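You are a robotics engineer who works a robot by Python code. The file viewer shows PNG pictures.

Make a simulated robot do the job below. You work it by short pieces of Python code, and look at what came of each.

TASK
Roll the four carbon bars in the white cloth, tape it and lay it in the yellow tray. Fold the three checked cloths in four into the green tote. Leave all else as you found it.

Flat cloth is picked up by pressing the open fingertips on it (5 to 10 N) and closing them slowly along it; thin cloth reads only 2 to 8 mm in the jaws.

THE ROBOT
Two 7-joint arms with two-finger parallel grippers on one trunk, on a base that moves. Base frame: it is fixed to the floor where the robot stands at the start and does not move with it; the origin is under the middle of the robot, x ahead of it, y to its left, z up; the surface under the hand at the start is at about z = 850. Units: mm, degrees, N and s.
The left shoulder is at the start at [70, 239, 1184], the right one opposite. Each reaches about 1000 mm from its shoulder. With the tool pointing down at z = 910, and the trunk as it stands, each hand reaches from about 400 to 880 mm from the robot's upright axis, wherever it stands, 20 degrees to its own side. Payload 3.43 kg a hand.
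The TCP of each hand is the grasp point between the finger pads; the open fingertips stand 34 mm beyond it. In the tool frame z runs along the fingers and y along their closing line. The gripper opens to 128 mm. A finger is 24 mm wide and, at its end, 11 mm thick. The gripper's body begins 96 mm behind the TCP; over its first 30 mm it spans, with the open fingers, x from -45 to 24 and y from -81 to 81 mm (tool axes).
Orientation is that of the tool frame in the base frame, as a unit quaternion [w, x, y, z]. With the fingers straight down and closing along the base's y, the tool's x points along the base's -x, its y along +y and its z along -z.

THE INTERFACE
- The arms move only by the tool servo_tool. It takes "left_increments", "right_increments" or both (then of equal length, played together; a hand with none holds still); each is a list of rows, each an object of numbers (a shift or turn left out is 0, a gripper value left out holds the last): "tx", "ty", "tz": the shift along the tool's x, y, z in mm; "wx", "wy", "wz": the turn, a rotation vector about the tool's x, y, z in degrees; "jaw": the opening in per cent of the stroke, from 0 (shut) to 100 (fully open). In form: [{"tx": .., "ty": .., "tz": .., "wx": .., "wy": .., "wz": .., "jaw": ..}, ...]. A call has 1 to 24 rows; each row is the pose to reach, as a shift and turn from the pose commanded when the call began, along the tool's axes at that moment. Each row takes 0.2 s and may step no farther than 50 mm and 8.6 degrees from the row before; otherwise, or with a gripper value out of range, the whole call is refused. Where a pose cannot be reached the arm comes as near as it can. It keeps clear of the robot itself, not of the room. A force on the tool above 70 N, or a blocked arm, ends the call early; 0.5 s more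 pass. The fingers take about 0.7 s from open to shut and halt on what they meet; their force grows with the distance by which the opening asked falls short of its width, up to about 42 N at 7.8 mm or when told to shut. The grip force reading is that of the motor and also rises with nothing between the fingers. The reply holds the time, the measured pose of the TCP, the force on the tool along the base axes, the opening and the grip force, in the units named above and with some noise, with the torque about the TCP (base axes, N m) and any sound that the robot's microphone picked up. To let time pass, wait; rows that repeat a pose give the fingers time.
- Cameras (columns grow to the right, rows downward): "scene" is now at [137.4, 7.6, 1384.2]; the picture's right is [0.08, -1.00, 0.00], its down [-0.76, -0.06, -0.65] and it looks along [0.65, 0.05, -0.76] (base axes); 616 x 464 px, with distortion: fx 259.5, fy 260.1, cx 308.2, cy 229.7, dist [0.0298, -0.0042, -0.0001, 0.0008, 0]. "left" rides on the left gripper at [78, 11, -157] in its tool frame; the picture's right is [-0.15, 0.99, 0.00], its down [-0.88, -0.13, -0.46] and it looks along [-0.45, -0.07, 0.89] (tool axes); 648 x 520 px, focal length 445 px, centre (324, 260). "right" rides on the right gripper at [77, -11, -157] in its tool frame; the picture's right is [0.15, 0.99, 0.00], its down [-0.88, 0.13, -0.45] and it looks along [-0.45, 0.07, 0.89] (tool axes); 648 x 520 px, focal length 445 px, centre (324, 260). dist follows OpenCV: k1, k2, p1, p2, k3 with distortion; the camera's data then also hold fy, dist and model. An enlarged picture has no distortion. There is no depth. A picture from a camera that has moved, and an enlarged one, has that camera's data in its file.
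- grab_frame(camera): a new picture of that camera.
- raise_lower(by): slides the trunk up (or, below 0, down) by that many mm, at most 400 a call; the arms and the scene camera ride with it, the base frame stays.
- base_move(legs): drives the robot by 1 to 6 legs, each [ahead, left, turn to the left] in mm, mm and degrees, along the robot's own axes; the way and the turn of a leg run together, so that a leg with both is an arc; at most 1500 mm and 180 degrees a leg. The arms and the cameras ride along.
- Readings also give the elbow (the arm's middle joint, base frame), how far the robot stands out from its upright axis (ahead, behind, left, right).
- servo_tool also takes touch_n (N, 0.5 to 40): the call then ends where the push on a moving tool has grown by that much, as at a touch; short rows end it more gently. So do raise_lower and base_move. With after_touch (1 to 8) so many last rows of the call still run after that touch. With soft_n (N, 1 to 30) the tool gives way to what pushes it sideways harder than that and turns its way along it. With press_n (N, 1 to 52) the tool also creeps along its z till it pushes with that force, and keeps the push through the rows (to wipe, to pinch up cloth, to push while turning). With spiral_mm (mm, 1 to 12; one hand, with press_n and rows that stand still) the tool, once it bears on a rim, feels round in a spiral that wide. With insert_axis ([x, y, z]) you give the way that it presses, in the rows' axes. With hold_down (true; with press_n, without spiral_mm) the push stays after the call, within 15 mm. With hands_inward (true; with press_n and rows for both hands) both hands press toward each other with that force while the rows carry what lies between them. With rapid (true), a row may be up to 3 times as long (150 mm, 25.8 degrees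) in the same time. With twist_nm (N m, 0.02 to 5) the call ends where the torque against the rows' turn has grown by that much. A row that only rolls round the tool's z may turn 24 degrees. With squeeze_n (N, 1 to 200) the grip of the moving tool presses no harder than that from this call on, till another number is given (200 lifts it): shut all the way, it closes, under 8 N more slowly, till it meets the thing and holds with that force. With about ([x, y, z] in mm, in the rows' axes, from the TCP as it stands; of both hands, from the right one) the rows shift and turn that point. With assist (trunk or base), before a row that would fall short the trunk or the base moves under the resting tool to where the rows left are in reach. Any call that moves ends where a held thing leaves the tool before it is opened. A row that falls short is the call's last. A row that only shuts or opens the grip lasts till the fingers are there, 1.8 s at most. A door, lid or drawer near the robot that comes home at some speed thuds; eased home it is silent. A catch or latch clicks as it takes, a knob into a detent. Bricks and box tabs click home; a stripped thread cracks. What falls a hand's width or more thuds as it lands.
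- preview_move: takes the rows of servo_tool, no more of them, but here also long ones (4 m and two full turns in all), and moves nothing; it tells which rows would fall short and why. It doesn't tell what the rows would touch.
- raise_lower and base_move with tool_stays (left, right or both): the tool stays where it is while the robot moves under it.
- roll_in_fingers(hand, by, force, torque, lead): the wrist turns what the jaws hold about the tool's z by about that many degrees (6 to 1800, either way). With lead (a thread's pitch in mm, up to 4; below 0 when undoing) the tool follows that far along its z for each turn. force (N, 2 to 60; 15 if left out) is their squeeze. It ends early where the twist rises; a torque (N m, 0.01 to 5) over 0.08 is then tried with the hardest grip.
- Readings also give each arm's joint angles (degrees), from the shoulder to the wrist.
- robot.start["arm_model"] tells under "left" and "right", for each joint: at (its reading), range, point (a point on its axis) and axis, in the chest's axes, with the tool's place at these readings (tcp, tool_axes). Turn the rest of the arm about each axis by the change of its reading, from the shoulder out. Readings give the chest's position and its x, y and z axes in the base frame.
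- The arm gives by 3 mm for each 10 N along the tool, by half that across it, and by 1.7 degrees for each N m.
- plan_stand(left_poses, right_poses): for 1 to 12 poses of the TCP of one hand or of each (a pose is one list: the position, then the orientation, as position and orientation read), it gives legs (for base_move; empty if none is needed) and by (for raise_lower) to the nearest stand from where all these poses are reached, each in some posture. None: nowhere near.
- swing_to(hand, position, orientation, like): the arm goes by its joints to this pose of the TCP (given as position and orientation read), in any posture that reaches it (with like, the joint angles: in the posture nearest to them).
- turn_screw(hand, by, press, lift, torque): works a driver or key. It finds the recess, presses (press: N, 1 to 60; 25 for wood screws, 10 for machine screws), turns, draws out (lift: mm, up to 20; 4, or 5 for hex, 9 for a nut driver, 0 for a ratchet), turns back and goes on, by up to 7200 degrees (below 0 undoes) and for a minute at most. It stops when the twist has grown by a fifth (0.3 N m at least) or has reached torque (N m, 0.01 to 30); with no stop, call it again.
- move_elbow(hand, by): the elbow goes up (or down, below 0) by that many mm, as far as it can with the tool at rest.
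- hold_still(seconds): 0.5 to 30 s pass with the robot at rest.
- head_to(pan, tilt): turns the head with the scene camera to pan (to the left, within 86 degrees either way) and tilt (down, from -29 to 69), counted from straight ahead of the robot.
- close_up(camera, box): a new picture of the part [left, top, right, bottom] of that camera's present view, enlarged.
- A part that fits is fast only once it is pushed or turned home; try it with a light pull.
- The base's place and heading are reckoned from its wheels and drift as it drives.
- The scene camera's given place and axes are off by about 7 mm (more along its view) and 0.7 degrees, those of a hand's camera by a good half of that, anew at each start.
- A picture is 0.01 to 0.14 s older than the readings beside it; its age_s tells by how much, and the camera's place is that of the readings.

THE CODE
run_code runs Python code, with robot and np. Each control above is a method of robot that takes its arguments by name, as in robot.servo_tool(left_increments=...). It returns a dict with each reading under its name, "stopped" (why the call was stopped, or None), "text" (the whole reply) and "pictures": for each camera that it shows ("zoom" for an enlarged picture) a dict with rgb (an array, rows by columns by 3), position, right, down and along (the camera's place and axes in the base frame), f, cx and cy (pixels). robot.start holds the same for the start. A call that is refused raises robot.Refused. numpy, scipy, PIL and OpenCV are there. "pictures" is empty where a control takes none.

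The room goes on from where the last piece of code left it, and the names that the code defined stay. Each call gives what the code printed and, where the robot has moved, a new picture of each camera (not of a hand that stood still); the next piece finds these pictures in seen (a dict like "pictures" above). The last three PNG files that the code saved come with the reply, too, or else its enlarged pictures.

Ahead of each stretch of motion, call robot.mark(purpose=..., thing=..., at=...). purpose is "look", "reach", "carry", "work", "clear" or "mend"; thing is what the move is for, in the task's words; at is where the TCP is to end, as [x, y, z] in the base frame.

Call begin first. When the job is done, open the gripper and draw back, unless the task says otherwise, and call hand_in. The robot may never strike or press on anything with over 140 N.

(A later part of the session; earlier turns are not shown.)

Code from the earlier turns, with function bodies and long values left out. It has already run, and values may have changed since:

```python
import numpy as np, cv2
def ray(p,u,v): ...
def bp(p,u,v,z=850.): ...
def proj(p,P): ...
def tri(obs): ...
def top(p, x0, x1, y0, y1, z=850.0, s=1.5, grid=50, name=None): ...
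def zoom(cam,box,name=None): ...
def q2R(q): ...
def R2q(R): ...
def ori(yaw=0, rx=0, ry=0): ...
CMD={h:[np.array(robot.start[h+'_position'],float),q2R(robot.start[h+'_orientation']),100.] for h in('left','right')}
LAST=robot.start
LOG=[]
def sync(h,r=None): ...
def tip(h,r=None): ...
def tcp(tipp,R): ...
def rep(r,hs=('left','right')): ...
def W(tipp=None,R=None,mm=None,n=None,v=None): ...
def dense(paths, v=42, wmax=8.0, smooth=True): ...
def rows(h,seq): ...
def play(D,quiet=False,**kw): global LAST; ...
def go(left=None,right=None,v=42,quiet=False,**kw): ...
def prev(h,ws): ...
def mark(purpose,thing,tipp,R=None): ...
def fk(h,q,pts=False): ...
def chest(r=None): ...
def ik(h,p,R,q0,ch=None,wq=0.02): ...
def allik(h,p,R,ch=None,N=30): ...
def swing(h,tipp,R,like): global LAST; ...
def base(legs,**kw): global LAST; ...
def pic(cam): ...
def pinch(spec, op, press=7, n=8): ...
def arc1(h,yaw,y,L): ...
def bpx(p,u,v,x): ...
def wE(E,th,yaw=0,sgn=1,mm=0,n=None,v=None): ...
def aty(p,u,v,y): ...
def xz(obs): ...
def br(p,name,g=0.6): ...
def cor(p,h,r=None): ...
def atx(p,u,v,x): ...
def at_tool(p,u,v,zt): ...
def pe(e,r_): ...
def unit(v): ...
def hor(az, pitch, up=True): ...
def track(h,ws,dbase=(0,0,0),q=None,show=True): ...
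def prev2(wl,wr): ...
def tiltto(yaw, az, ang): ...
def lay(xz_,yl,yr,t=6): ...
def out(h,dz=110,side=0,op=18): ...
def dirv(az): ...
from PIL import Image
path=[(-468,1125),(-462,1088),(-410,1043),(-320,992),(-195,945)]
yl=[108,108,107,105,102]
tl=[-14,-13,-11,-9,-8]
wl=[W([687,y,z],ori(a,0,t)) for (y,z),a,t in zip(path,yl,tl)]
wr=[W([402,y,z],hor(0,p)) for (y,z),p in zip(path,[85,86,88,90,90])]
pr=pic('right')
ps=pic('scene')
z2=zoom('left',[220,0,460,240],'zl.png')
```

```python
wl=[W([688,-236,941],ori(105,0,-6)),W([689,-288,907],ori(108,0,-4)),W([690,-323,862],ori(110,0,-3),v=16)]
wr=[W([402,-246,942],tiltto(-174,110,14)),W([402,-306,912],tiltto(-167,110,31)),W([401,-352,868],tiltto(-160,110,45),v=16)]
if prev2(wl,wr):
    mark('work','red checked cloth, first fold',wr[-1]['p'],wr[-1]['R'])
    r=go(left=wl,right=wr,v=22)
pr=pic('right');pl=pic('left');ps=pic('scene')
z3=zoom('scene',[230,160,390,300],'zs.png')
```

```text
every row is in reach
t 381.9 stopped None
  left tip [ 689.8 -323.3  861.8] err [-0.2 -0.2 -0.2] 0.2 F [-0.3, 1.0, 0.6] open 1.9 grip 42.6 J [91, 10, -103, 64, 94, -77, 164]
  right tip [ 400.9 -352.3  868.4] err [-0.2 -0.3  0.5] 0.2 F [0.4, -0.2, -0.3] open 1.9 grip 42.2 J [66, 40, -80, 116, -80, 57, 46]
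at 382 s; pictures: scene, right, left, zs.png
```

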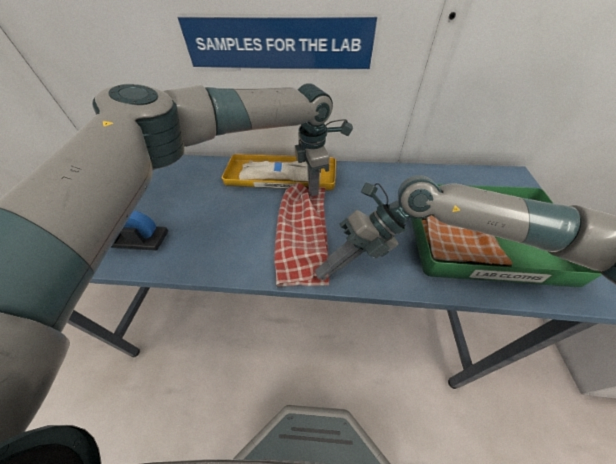

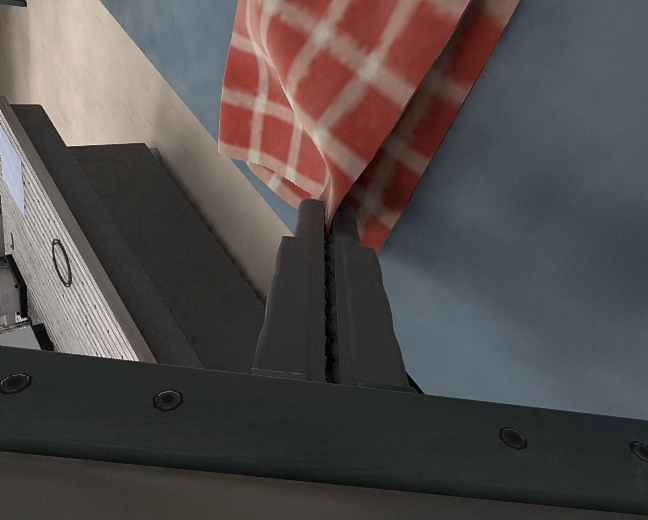

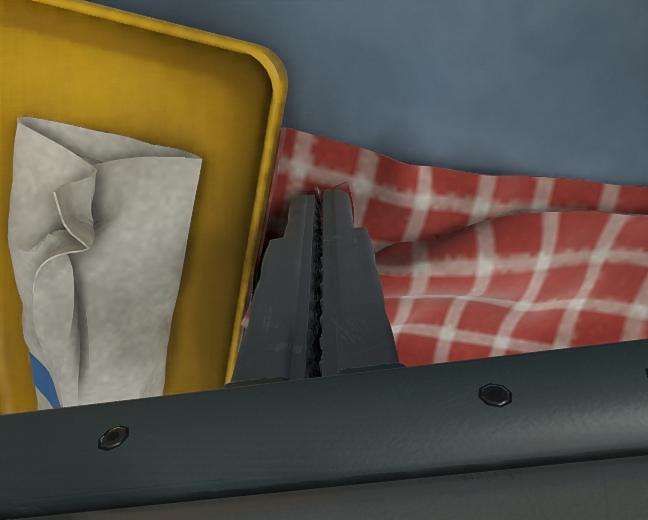

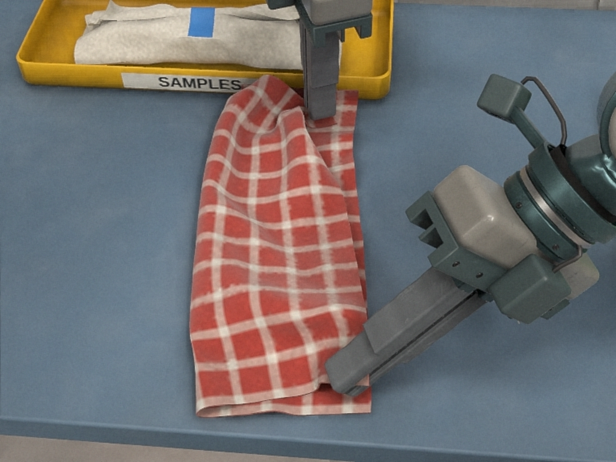

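```python
print(bp(cor(pl,'left'),283,128,853),bp(cor(pl,'left'),410,165,851),bp(cor(pl,'left'),640,187,851))
print('tray rim',bp(cor(pl,'left'),286,85,878),bp(cor(pl,'left'),240,350,878))
print('near',bp(cor(pr,'right'),379,251,851))
z2=zoom('left',[220,90,480,330],'zl.png');z3=zoom('scene',[275,172,345,225],'zs.png')
```

```text
[ 713.920198   -357.68620206  853.        ] [ 654.56314904 -353.29500965  851.        ] [ 550.59235362 -365.75846983  851.        ]
tray rim [ 712.7523209  -378.24654551  878.        ] [ 715.08151362 -252.18947922  878.        ]
near [ 402.39009072 -375.61410483  851.        ]
at 382 s; pictures: zl.png, zs.png
```

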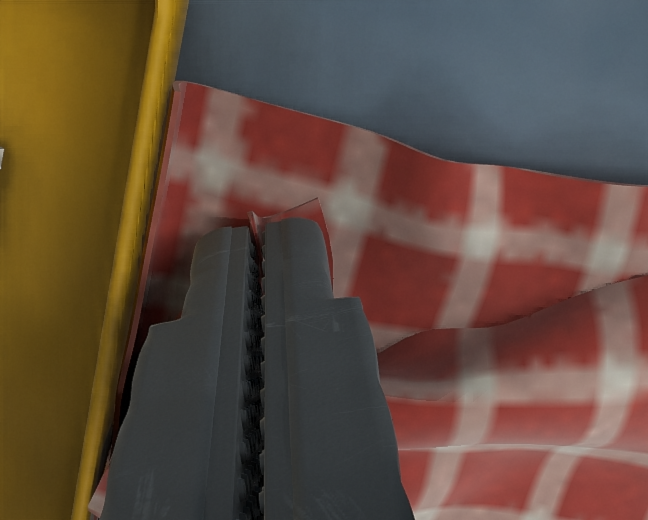

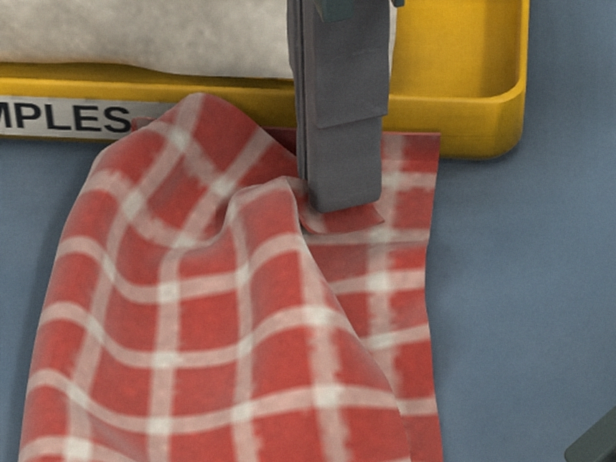

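```python
RL=ori(112,0,-3)
mark('clear','red checked cloth',[684,-340,908],RL)
r=go(left=[W([689,-332,862],RL,n=2),W([687,-333,863],RL,16,n=3),W([686,-336,884],RL,18,v=10),W([684,-340,908],RL,28,v=14)])
pl=pic('left');z3=zoom('scene',[230,160,390,300],'zs.png')
```

```text
t 385.0 stopped None
  left tip [ 683.7 -340.2  908.2] err [-0.1 -0.4  0.2] 0.4 F [-0.4, 0.4, -0.1] open 27.8 grip 0.0 J [95, 8, -102, 64, 97, -80, 167]
at 385 s; pictures: scene, left, zs.png
```

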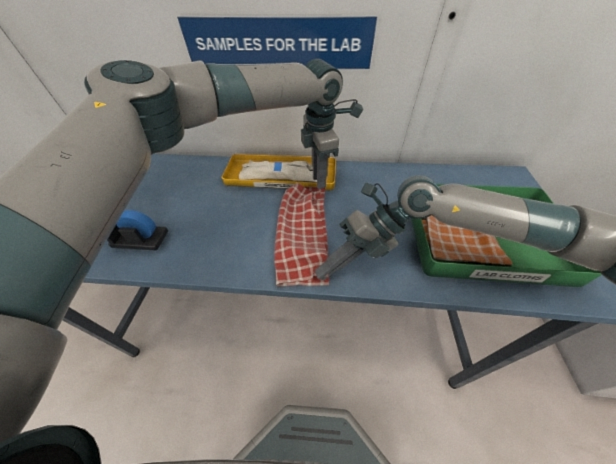

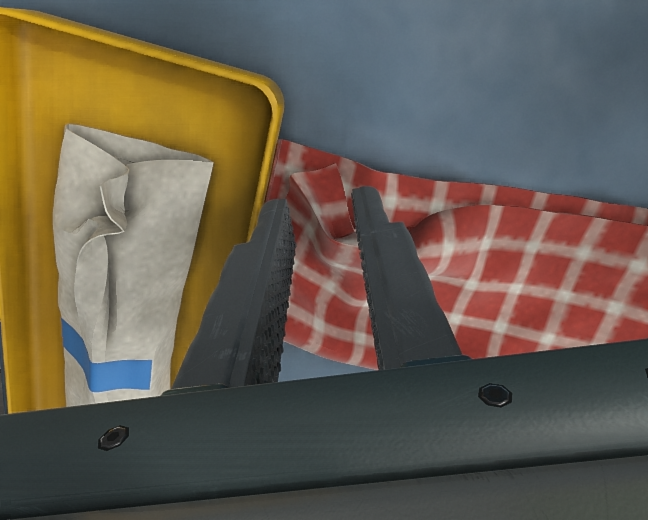

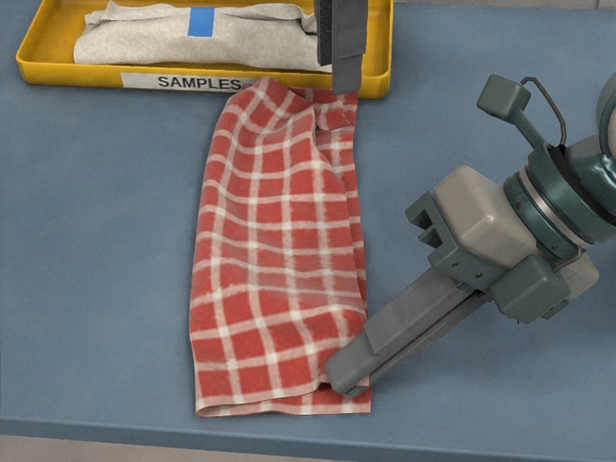

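```python
z2=zoom('left',[240,110,500,320],'zl.png');z3=zoom('scene',[275,172,345,225],'zs.png')
```

```text
at 385 s; pictures: zl.png, zs.png
```

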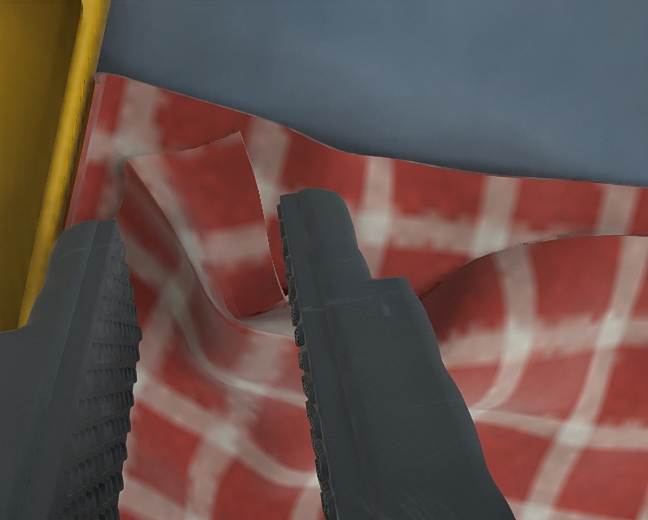

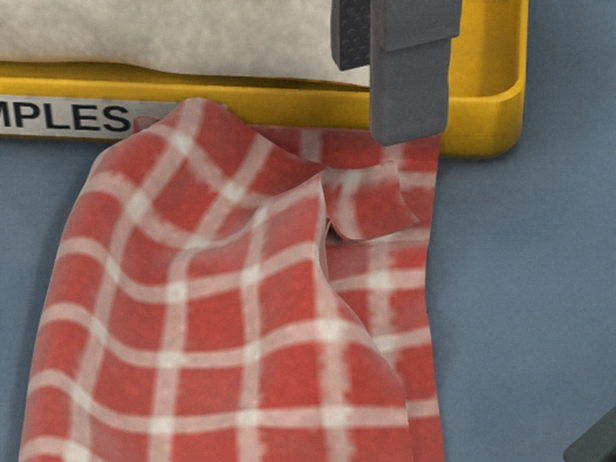

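```python
Rr=CMD['right'][1];pR=CMD['right'][0]+Rr.apply([0,0,34]);zz=Rr.apply([0,0,1])
wr=[W(pR,Rr,16,n=3),W(pR-zz*38+[0,0,2],Rr,18,v=14),W([470,-410,925],tiltto(-130,100,28),34),W([548,-392,945],ori(-90,11,0),50)]
wl=[W([672,-322,930],ori(92,0,-2),30),W([652,-292,942],ori(62)),W([600,-240,948],ori(-15,-4,0),40),W([552,-218,945],ori(-90,-11,0),50)]
D=dense({'left':wl,'right':wr},v=30);print(len(D['left']))
mark('reach','red checked cloth, middle of the strip',wr[-1]['p'],wr[-1]['R'])
r=play(D)
pr=pic('right');pl=pic('left');ps=pic('scene')
z3=zoom('scene',[230,160,390,300],'zs.png')
```

```text
27
t 392.4 stopped None
  left tip [ 551.6 -217.5  945.4] err [-0.3  0.6  0.4] 0.3 F [-0.7, 1.3, 0.6] open 48.8 grip 0.1 J [92, 39, -90, 104, 97, -81, -25]
  right tip [ 548.4 -391.4  944.8] err [ 0.4  0.5 -0.2] 0.1 F [0.6, -0.1, -0.1] open 51.1 grip 0.1 J [88, 26, -83, 100, -88, 85, -17]
at 392 s; pictures: scene, right, left, zs.png
```

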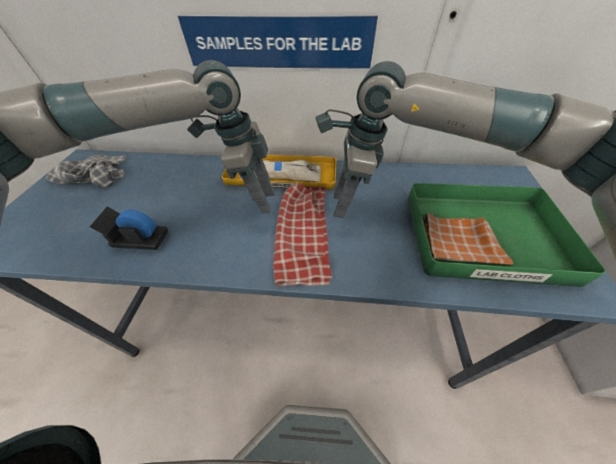

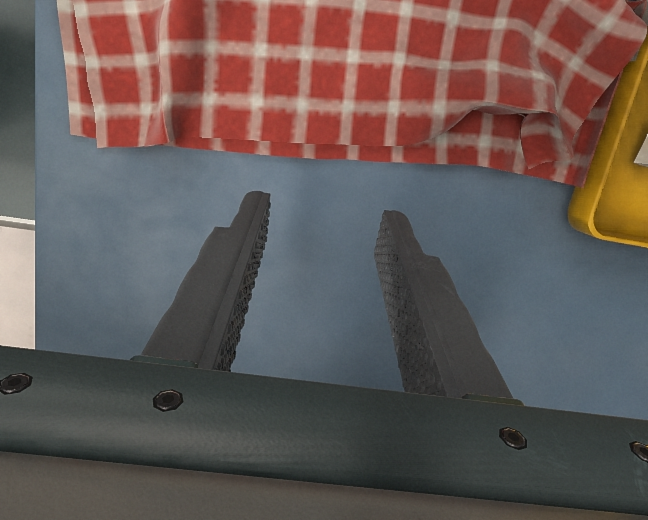

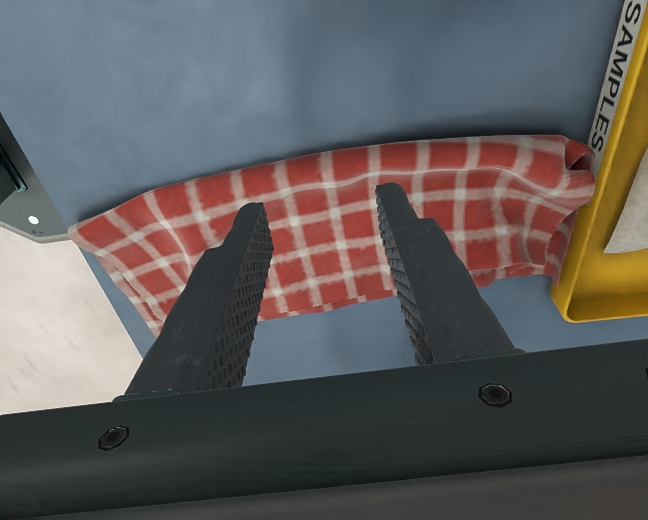

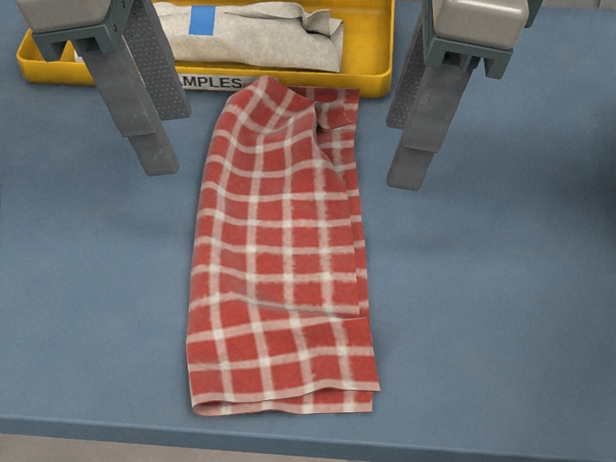

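```python
a=top(cor(pr,'right'),360,740,-410,-200,z=853,s=3,grid=20,name='a.png')
b=top(cor(pl,'left'),360,740,-410,-200,z=856,s=3,grid=20,name='b.png')
c=top(z3,360,740,-410,-200,z=854,s=3,grid=20,name='c.png')
```

```text
at 392 s; pictures: a.png, b.png, c.png
```

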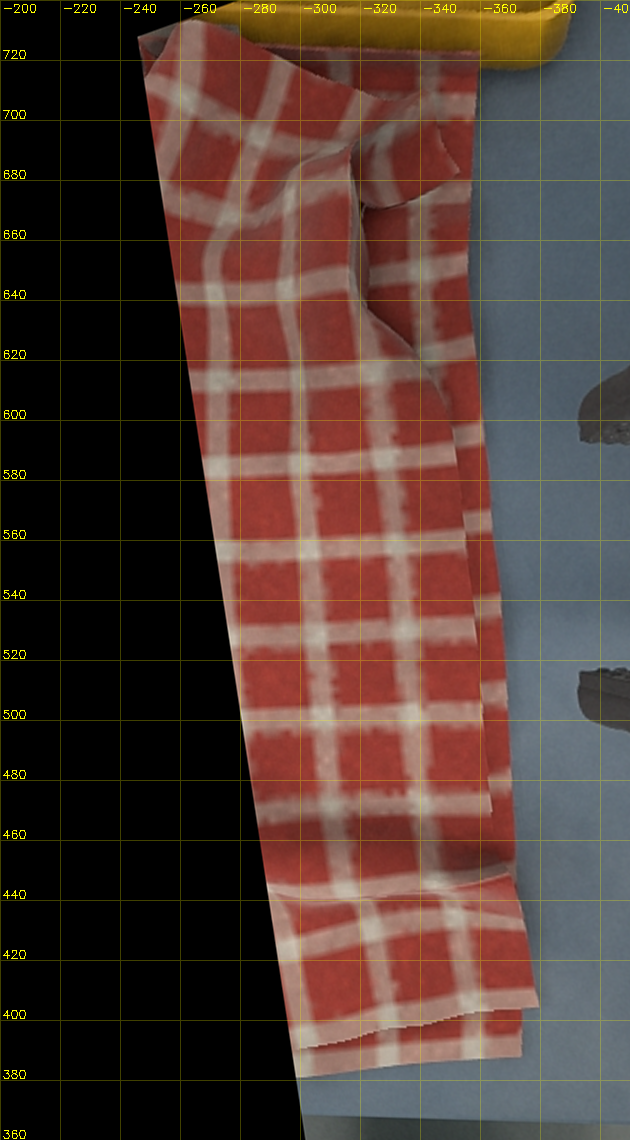

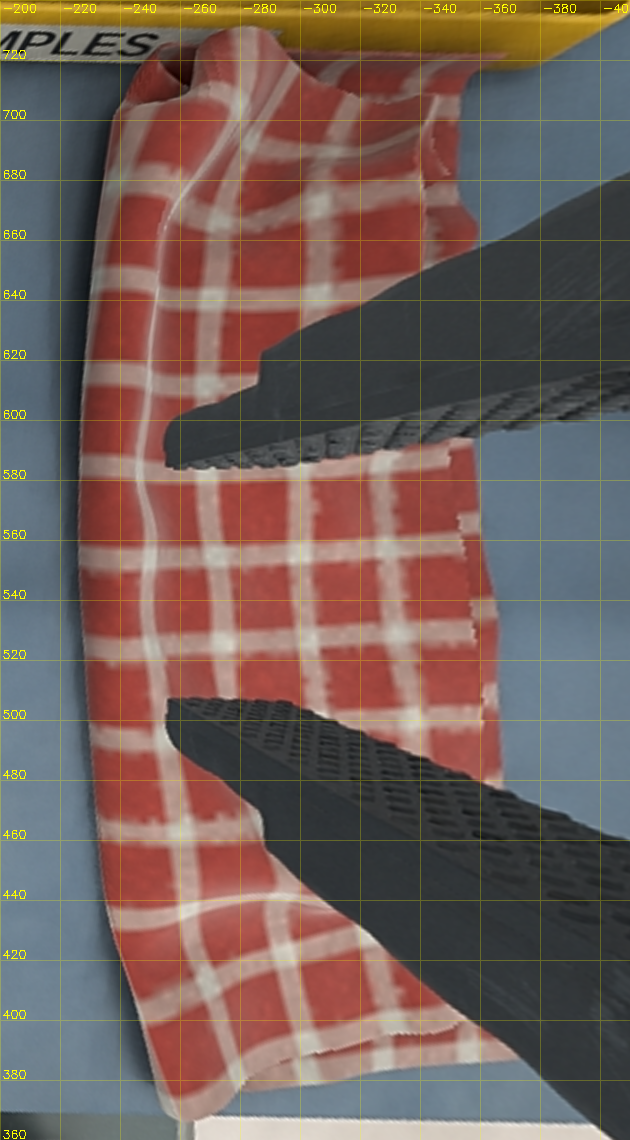

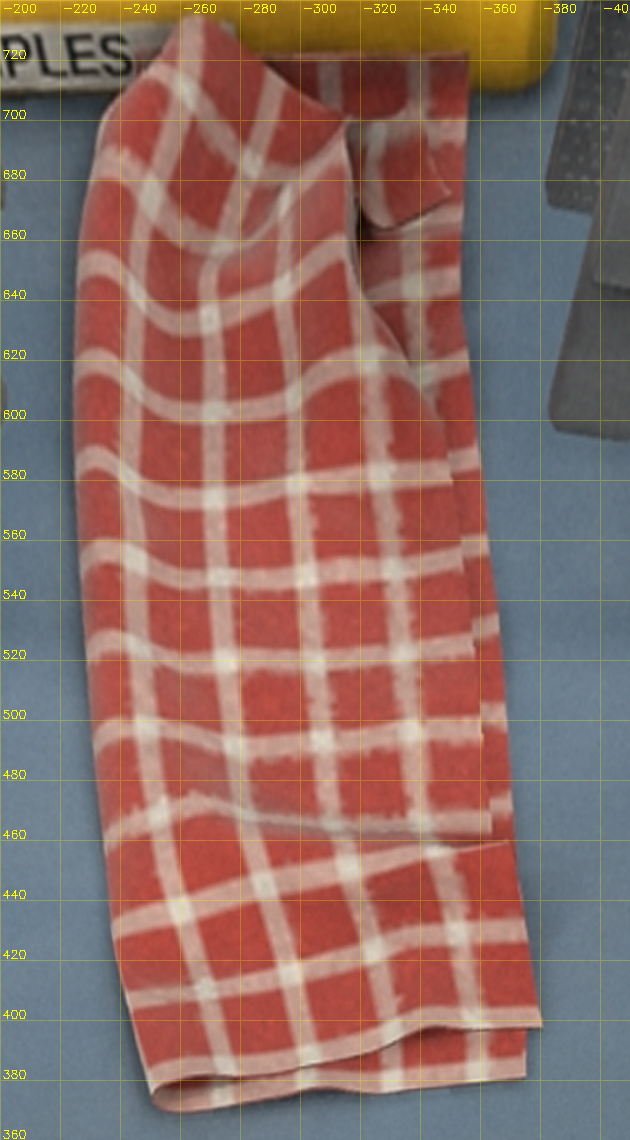

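```python
OL=ori(-87,-14,0);OR=ori(-87,7,0)
PL=np.array([546,-247,857.]);PR=np.array([552,-341,855.5])
wl=[W(PL+[0,8,28],OL,50),W(PL,OL,v=12)]
wr=[W(PR+[0,-12,28],OR,50),W(PR,OR,v=12)]
if prev2(wl,wr):
    mark('reach','red checked cloth, middle of the strip',PR,OR)
    r=go(left=wl,right=wr,v=26)
pr=pic('right');pl=pic('left');z3=zoom('scene',[230,130,390,300],'zs.png')
```

```text
every row is in reach
t 395.1 stopped None
  left tip [ 545.7 -246.6  857.1] err [-0.3  0.5  0.1] 0.2 F [-0.5, 0.9, 1.1] open 48.8 grip 0.0 J [84, 37, -93, 104, 90, -72, -21]
  right tip [ 552.3 -341.5  855.6] err [ 0.4 -0.4  0.2] 0.3 F [0.2, 0.2, 1.7] open 50.0 grip 0.1 J [82, 17, -89, 93, -96, 83, -18]
at 395 s; pictures: scene, right, left, zs.png
```

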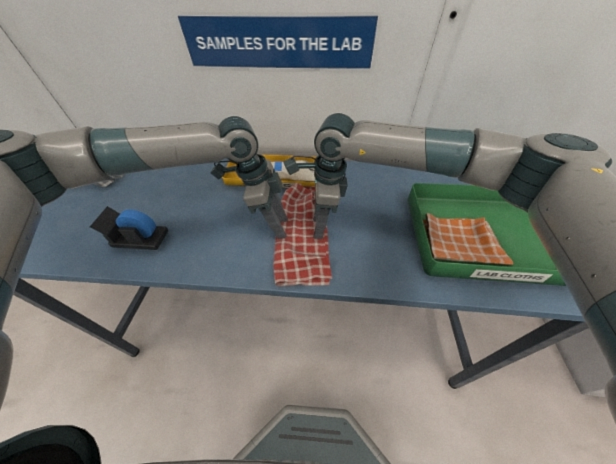

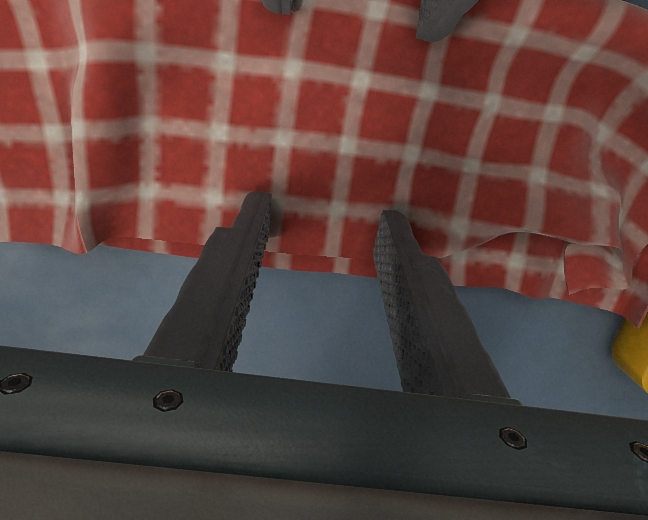

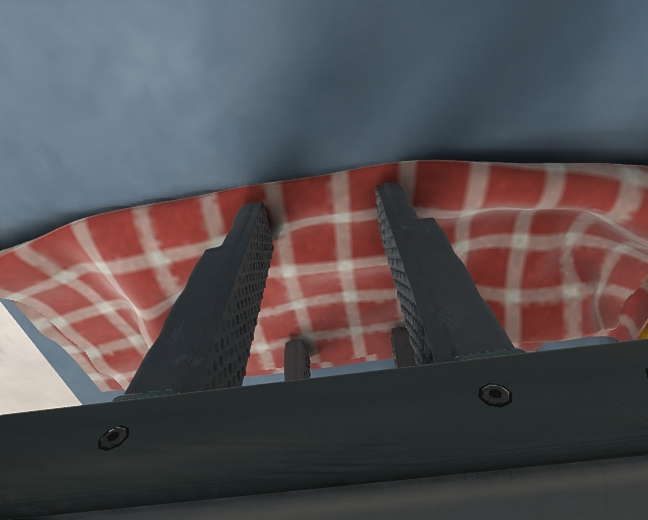

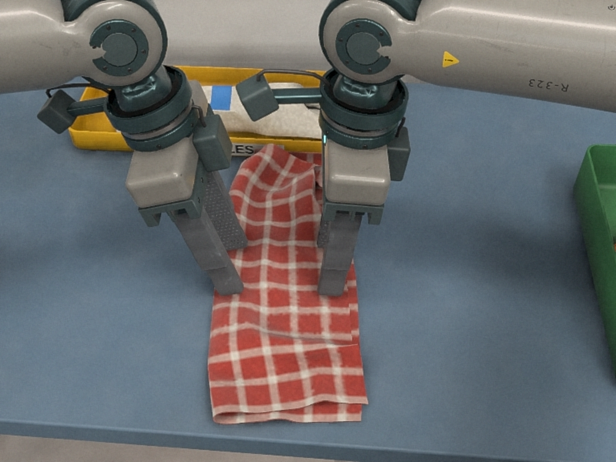

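```python
mark('reach','red checked cloth, pinch the middle',PR,OR)
r=pinch({'left':[0,0,0],'right':[0,0,0]},50,press=8,n=11)
print(r['left_opening'],r['left_finger_force'],r['right_opening'],r['right_finger_force'])
z3=zoom('scene',[230,130,390,300],'zs.png')
```

```text
t 405.4 stopped None
  left tip [ 546.  -248.4  854.6] err [-0.1 -1.4 -2.4] 0.2 F [-1.0, 0.9, 8.7] open 7.8 grip 16.0 J [84, 37, -93, 103, 89, -72, -21]
  right tip [ 552.3 -340.2  854.6] err [ 0.3  0.8 -0.8] 0.3 F [0.8, 0.1, 7.7] open 4.4 grip 11.0 J [82, 17, -89, 93, -96, 82, -17]
7.8 16.0 4.4 11.0
at 405 s; pictures: scene, right, left, zs.png
```

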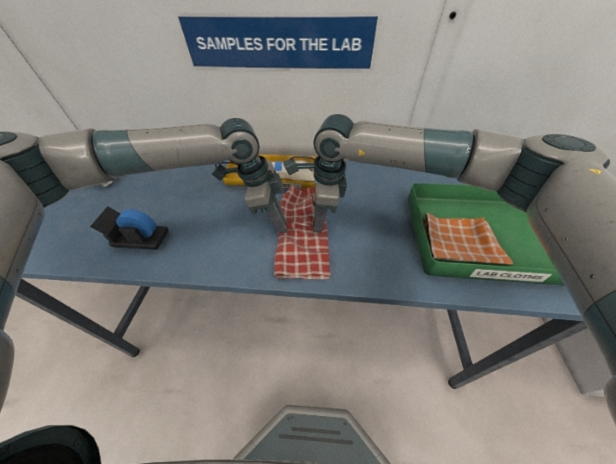

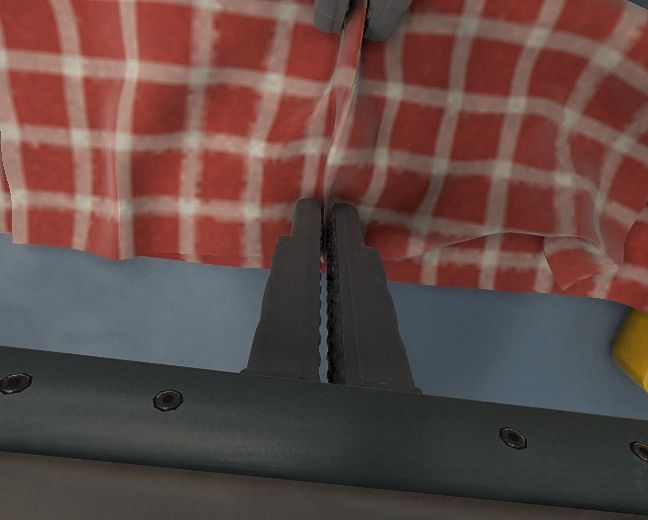

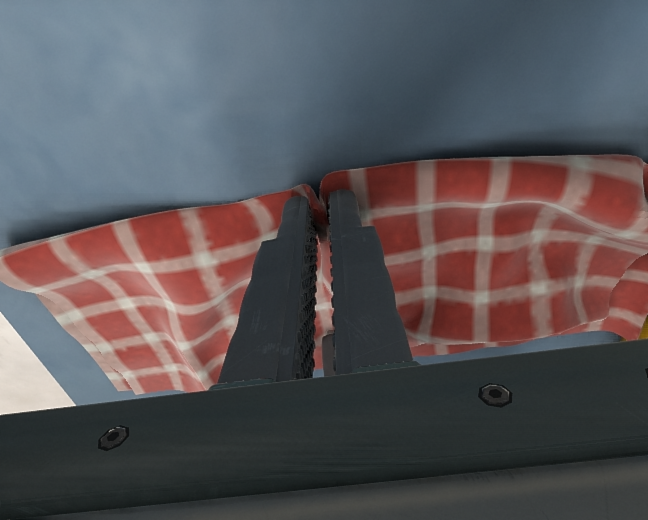

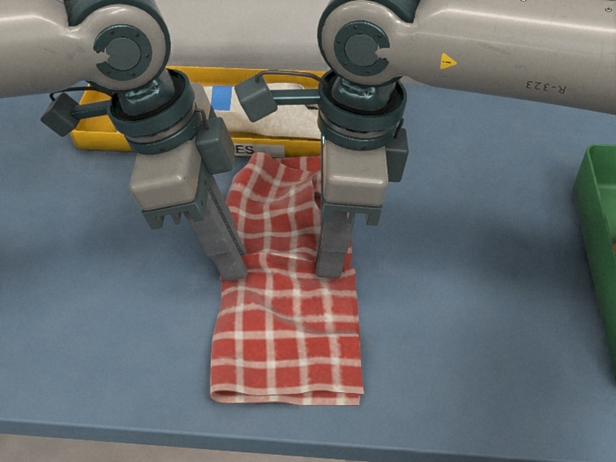

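```python
print(CMD['left'][2],CMD['right'][2])
for h in CMD: CMD[h][2]=0
a=tip('left');b=tip('right')
OL2=ori(-90,-13,0);OR2=ori(-90,8,0)
wl=[W(a,None,0,n=2),W(a+[0,0,30],None,v=12),W([549,a[1],1040],OL2,v=26)]
wr=[W(b,None,0,n=2),W(b+[0,0,30],None,v=12),W([549,b[1],1040],OR2,v=26)]
mark('work','red checked cloth, second fold',wr[-1]['p'],OR2)
r=go(left=wl,right=wr)
z3=zoom('scene',[220,110,400,300],'zs.png')
```

```text
0.0 0.0
t 408.3 stopped None
  left tip [ 549.7 -247.4 1037. ] err [ 1.  1. -3.] 0.6 F [-0.8, 0.9, 0.5] open 7.4 grip 14.8 J [99, 35, -85, 101, 104, -86, -23]
  right tip [ 549.2 -340.7 1036.5] err [ 0.4 -0.5 -3.5] 0.5 F [-0.3, -0.5, -0.4] open 2.2 grip 41.9 J [95, 17, -80, 92, -82, 94, -14]
at 409 s; pictures: scene, right, left, zs.png
```

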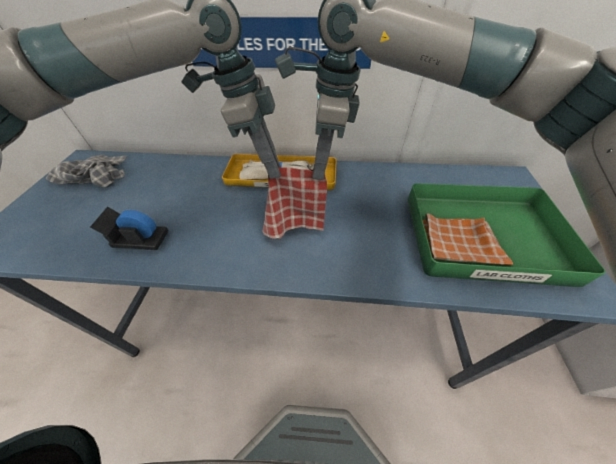

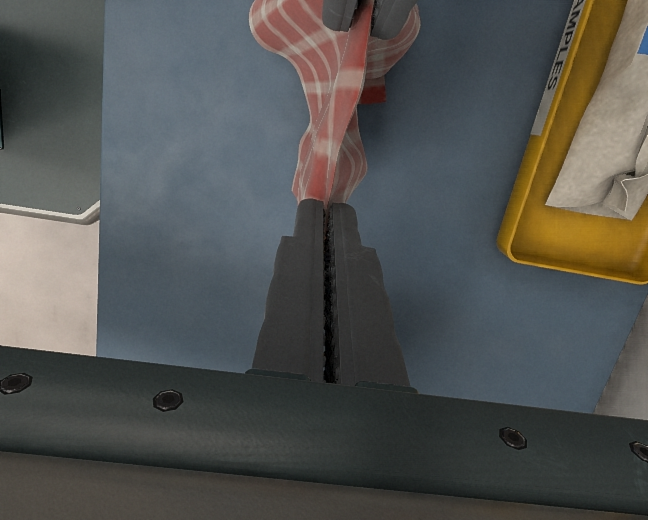

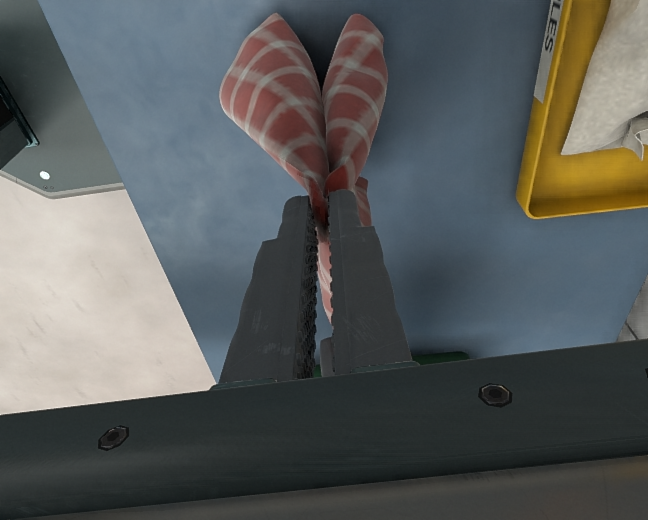

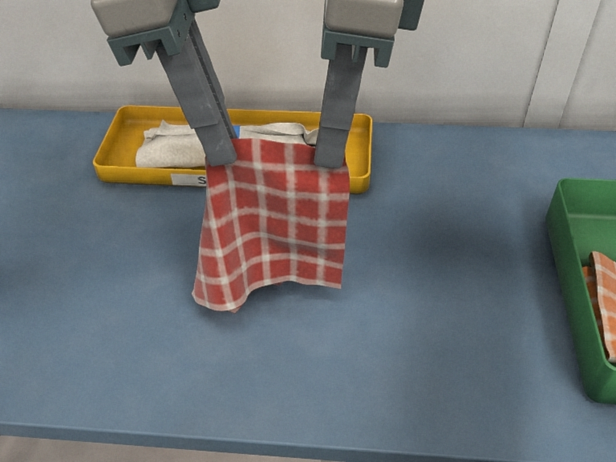

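```python
ps=pic('scene')
print('cabinet',bp(ps,581,394,0),bp(ps,558,342,0),'table leg',bp(ps,452,385,0))
z3=zoom('scene',[400,160,616,310],'zs.png')
a=top(z3,380,740,-980,-560,z=856,s=2.2,grid=20,name='a.png')
for u,v in [(412,184),(431,262),(604,272),(542,187)]: print(bp(ps,u,v,907))
```

```text
cabinet [  394.63493339 -1549.83056175     0.        ] [  618.28876102 -1572.31359073     0.        ] table leg [ 378.90862268 -991.89213671    0.        ]
[ 690.58080312 -601.58698477  907.        ]
[ 425.33193184 -594.64244514  907.        ]
[ 428.08898234 -944.21593997  907.        ]
[ 700.4545038  -953.48958244  907.        ]
at 409 s; pictures: zs.png, a.png
```

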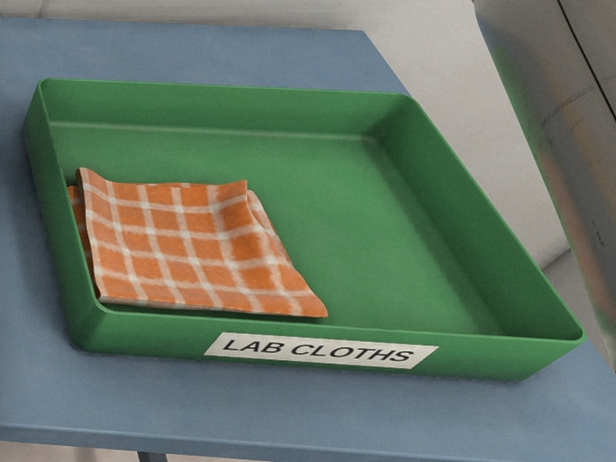

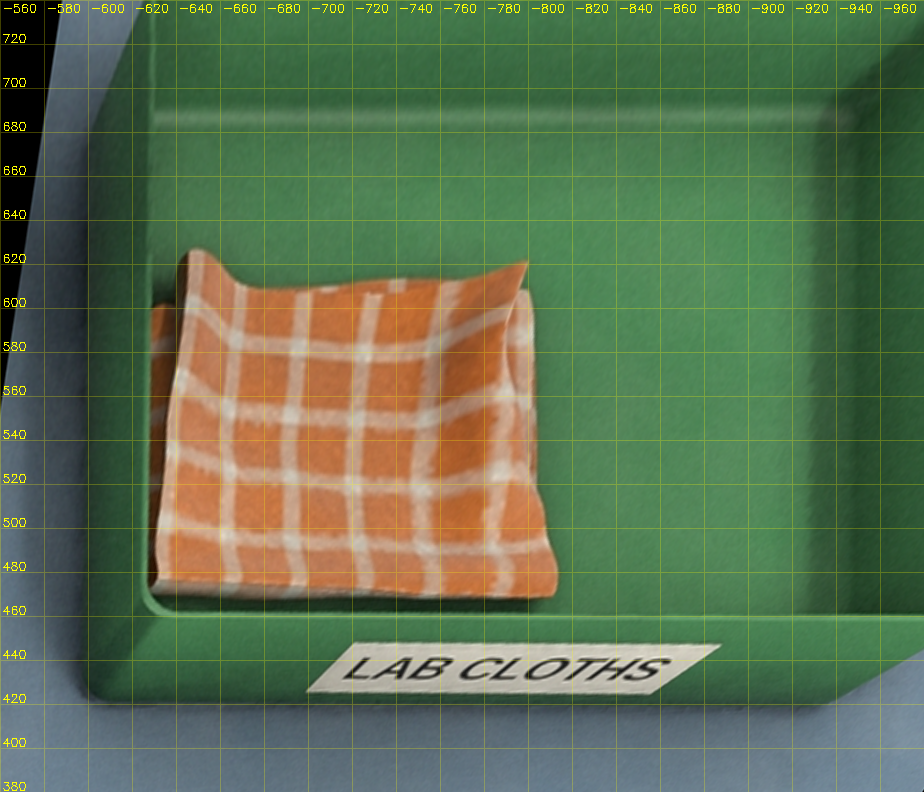

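```python
pl=pic('left');pr=pic('right');zz=zoom('scene',[220,110,400,300])
print(tri([(zz,193,297),(cor(pl,'left'),221,92)]),tri([(zz,215,308),(cor(pl,'left'),276,13)]))
print(atx(zz,340,289,545))
for h in CMD: sync(h);CMD[h][2]=0
a=tip('left');b=tip('right');SP=a[1]-b[1];print(a,b,SP)
yr=-575;yl=yr+SP
wl=[W([580,a[1]-80,1075],OL2),W([628,yl,1095],OL2)];wr=[W([580,b[1]-80,1075],OR2),W([628,yr,1095],OR2)]
if prev2(wl,wr):
    mark('carry','red checked cloth',[628,-907,1095],OR2)
    r=go(left=wl,right=wr,v=32)
    base([[0,-325,0]])
print(tip('left'),tip('right'),LAST['left_opening'],LAST['right_opening'])
ps=pic('scene');z3=zoom('scene',[300,90,540,300],'zs.png')
```

```text
(array([ 484.5, -217.4,  910.3]), [8.8, 8.8]) (array([ 528.7, -207.5,  826.7]), [7.8, 7.8])
[ 545.         -354.92675092  857.81512957]
[ 549.74053926 -247.44542033 1036.97176087] [ 549.19120443 -340.70558611 1036.54038028] 93.26016578208765
every row is in reach
t 412.5 stopped None
  left tip [ 626.3 -484.  1094.8] err [-1.8 -2.3 -0.2] 0.5 F [-0.4, 0.8, -0.2] open 7.4 grip 14.6 J [103, 0, -85, 61, 105, -89, -28]
  right tip [ 626.8 -575.8 1094.9] err [-1.3 -0.9 -0.1] 0.2 F [-0.1, -0.3, 0.1] open 2.2 grip 42.1 J [98, 36, -76, 81, -80, 103, -42]
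[-50.3, -686.8, -0.1] None
[ 624.72713497 -811.59830423 1095.06015073] [ 625.39250517 -903.4047522  1094.93997859] 7.4 2.2
at 416 s; pictures: scene, right, left, zs.png
```

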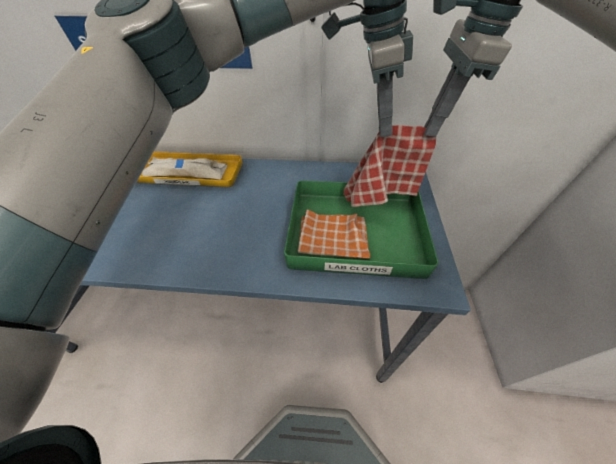

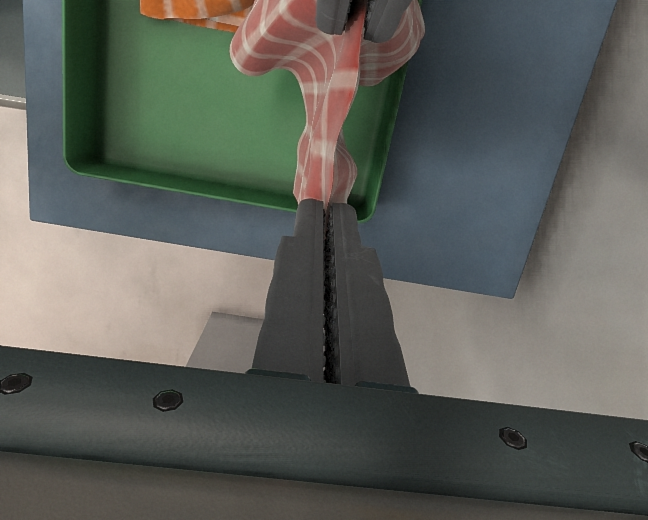

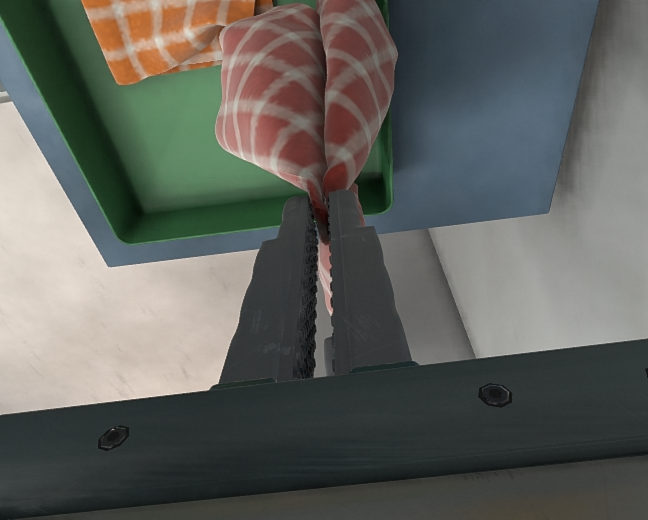

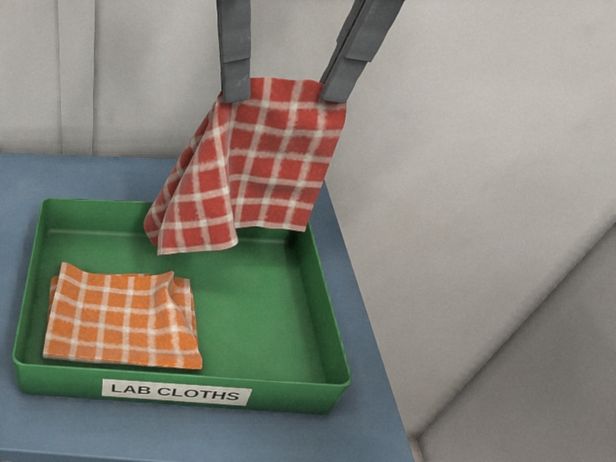

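```python
pl=pic('left');pr=pic('right');ps=pic('scene');zz=zoom('scene',[300,90,540,300])
R_=cor(pr,'right');L_=cor(pl,'left')
print('rim R',[bp(R_,u,v,907).round(0) for u,v in [(65,100),(70,170),(200,197),(365,221),(385,165)]])
print('rim L',[bp(L_,u,v,907).round(0) for u,v in [(122,243),(250,230),(390,210),(392,130)]])
print('orange',bp(R_,141,15,860),bp(R_,230,30,860),bp(L_,118,84,860),bp(L_,220,65,860))
print('flare',tri([(zz,237,243),(R_,235,66)]),tri([(zz,237,243),(L_,219,147)]))
print('right end',atx(zz,306,230,628),aty(zz,306,230,-925))
print(tri([(zz,158,254),(L_,222,35)]))
```

```text
rim R [array([ 415., -877.,  907.]), array([ 417., -934.,  907.]), array([ 527., -941.,  907.]), array([ 674., -942.,  907.]), array([ 683., -891.,  907.])]
rim L [array([ 411., -936.,  907.]), array([ 540., -942.,  907.]), array([ 678., -942.,  907.]), array([ 684., -861.,  907.])]
orange [ 457.33123006 -800.41730313  860.        ] [ 533.91550593 -800.51866272  860.        ] [ 453.37781232 -801.49404701  860.        ] [ 545.62553185 -800.09428998  860.        ]
flare (array([ 557.8, -832.6,  958.2]), [1.7, 1.7]) (array([ 551.7, -828.3,  964. ]), [0.6, 0.6])
right end [ 628.         -929.7834806   920.76572762] [[ 617.6481779  -925.          929.79075431]]
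(array([ 567.9, -756.5,  927.8]), [7.3, 7.3])
at 419 s; pictures: 505_zoom.png
```

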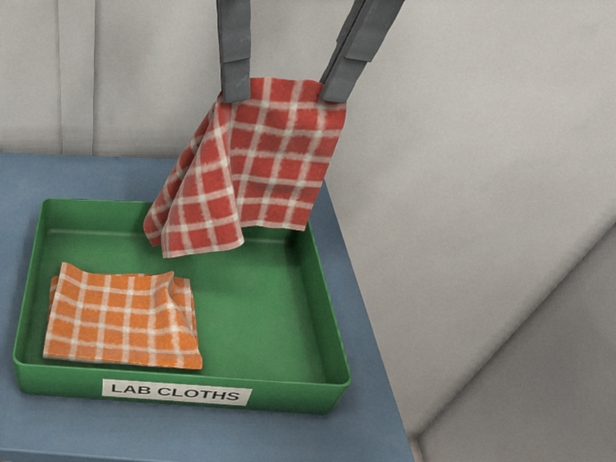

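```python
def lay2(xz_,yl,yr,tl=13,tr=8):
    return [W([x,yl,z],ori(-90,-tl,th)) for x,z,th in xz_],[W([x,yr,z],ori(-90,tr,th)) for x,z,th in xz_]
for h in CMD: CMD[h][2]=0
path=[(700,1092,-11),(758,1062,-20),(762,1026,-22),(700,1008,-20),(620,978,-18),(550,928,-18),(510,888,-19),(490,869,-20)]
wl,wr=lay2(path,-807,-899)
if prev2(wl,wr):
    mark('carry','red checked cloth into the green tote',wr[-1]['p'],wr[-1]['R'])
    r=go(left=wl,right=wr,v=24)
pl=pic('left');pr=pic('right');z3=zoom('scene',[270,140,470,290],'zs.png')
```

```text
every row is in reach
t 425.6 stopped None
  left tip [ 490.1 -805.7  869. ] err [0.1 1.2 0. ] 0.3 F [0.0, 1.0, 1.0] open 7.4 grip 15.0 J [92, 8, -104, 112, 62, -71, 21]
  right tip [ 489.9 -898.8  868.6] err [-0.1  0.1 -0.4] 0.2 F [0.5, -1.0, -0.1] open 2.2 grip 41.8 J [76, 55, -86, 132, -119, 78, -12]
at 426 s; pictures: scene, right, left, zs.png
```

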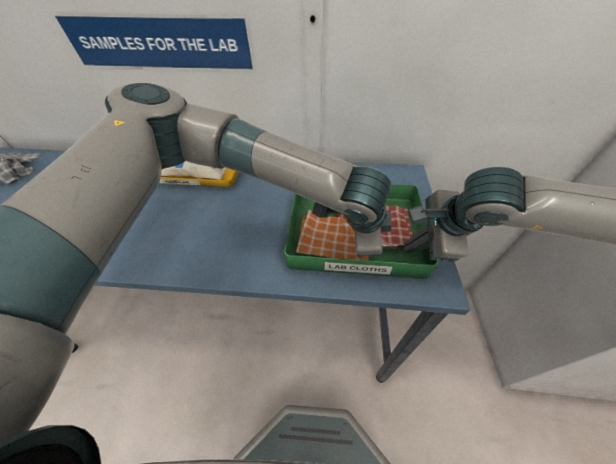

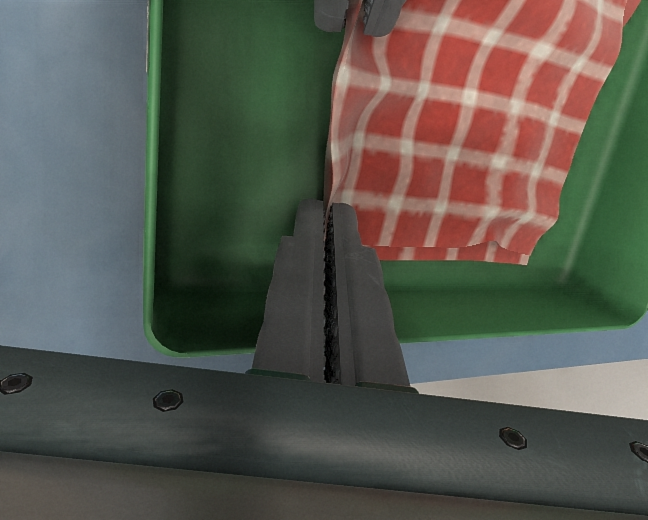

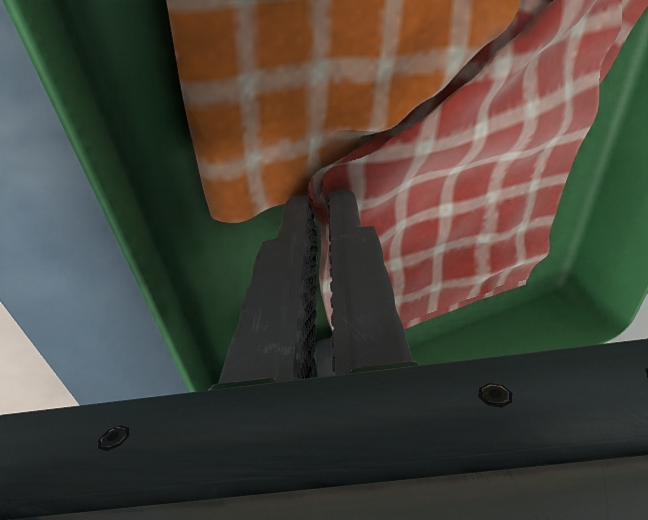

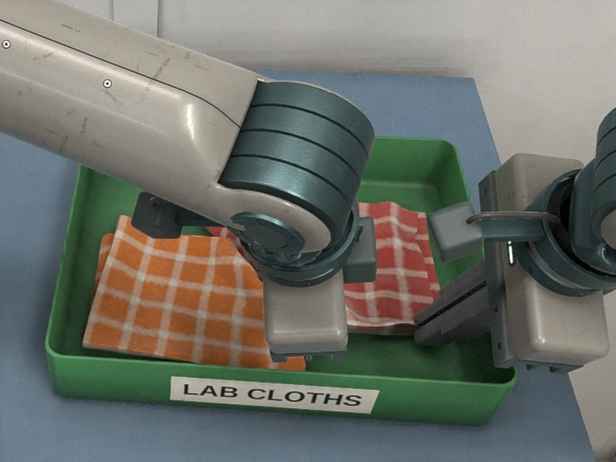

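```python
def out2(h,dz,side,dx=5,op=20):
    p=CMD[h][0]+CMD[h][1].apply([0,0,34]);R=CMD[h][1];z=R.apply([0,0,1])
    return [W(p+[-5,0,0],R,op,n=3),W(p+[-9,0,0]-z*35,R,v=18),W(p+[dx,side,dz],ori(-80),30)]
wl=out2('left',115,130);wr=out2('right',115,-20)
wl.insert(2,W(wl[1]['p']+[5,25,35],None));wr.insert(2,W(wr[1]['p']+[5,-5,35],None))
if prev2(wl,wr):
    mark('clear','red checked cloth',wr[-1]['p'],wr[-1]['R'])
    r=go(left=wl,right=wr,v=32)
pl=pic('left');pr=pic('right');z3=zoom('scene',[270,160,450,290],'zs.png')
```

```text
every row is in reach
t 428.8 stopped None
  left tip [ 494.5 -675.9  984.6] err [-0.4  1.2  0.6] 0.3 F [-0.2, 0.3, -0.4] open 30.3 grip 0.0 J [102, 18, -96, 104, 101, -85, 5]
  right tip [ 495.2 -918.9  983.9] err [ 0.2 -0.1 -0.1] 0.3 F [-0.3, -0.6, 0.2] open 30.0 grip 0.0 J [92, 47, -82, 114, -85, 98, -32]
at 429 s; pictures: scene, right, left, zs.png
```

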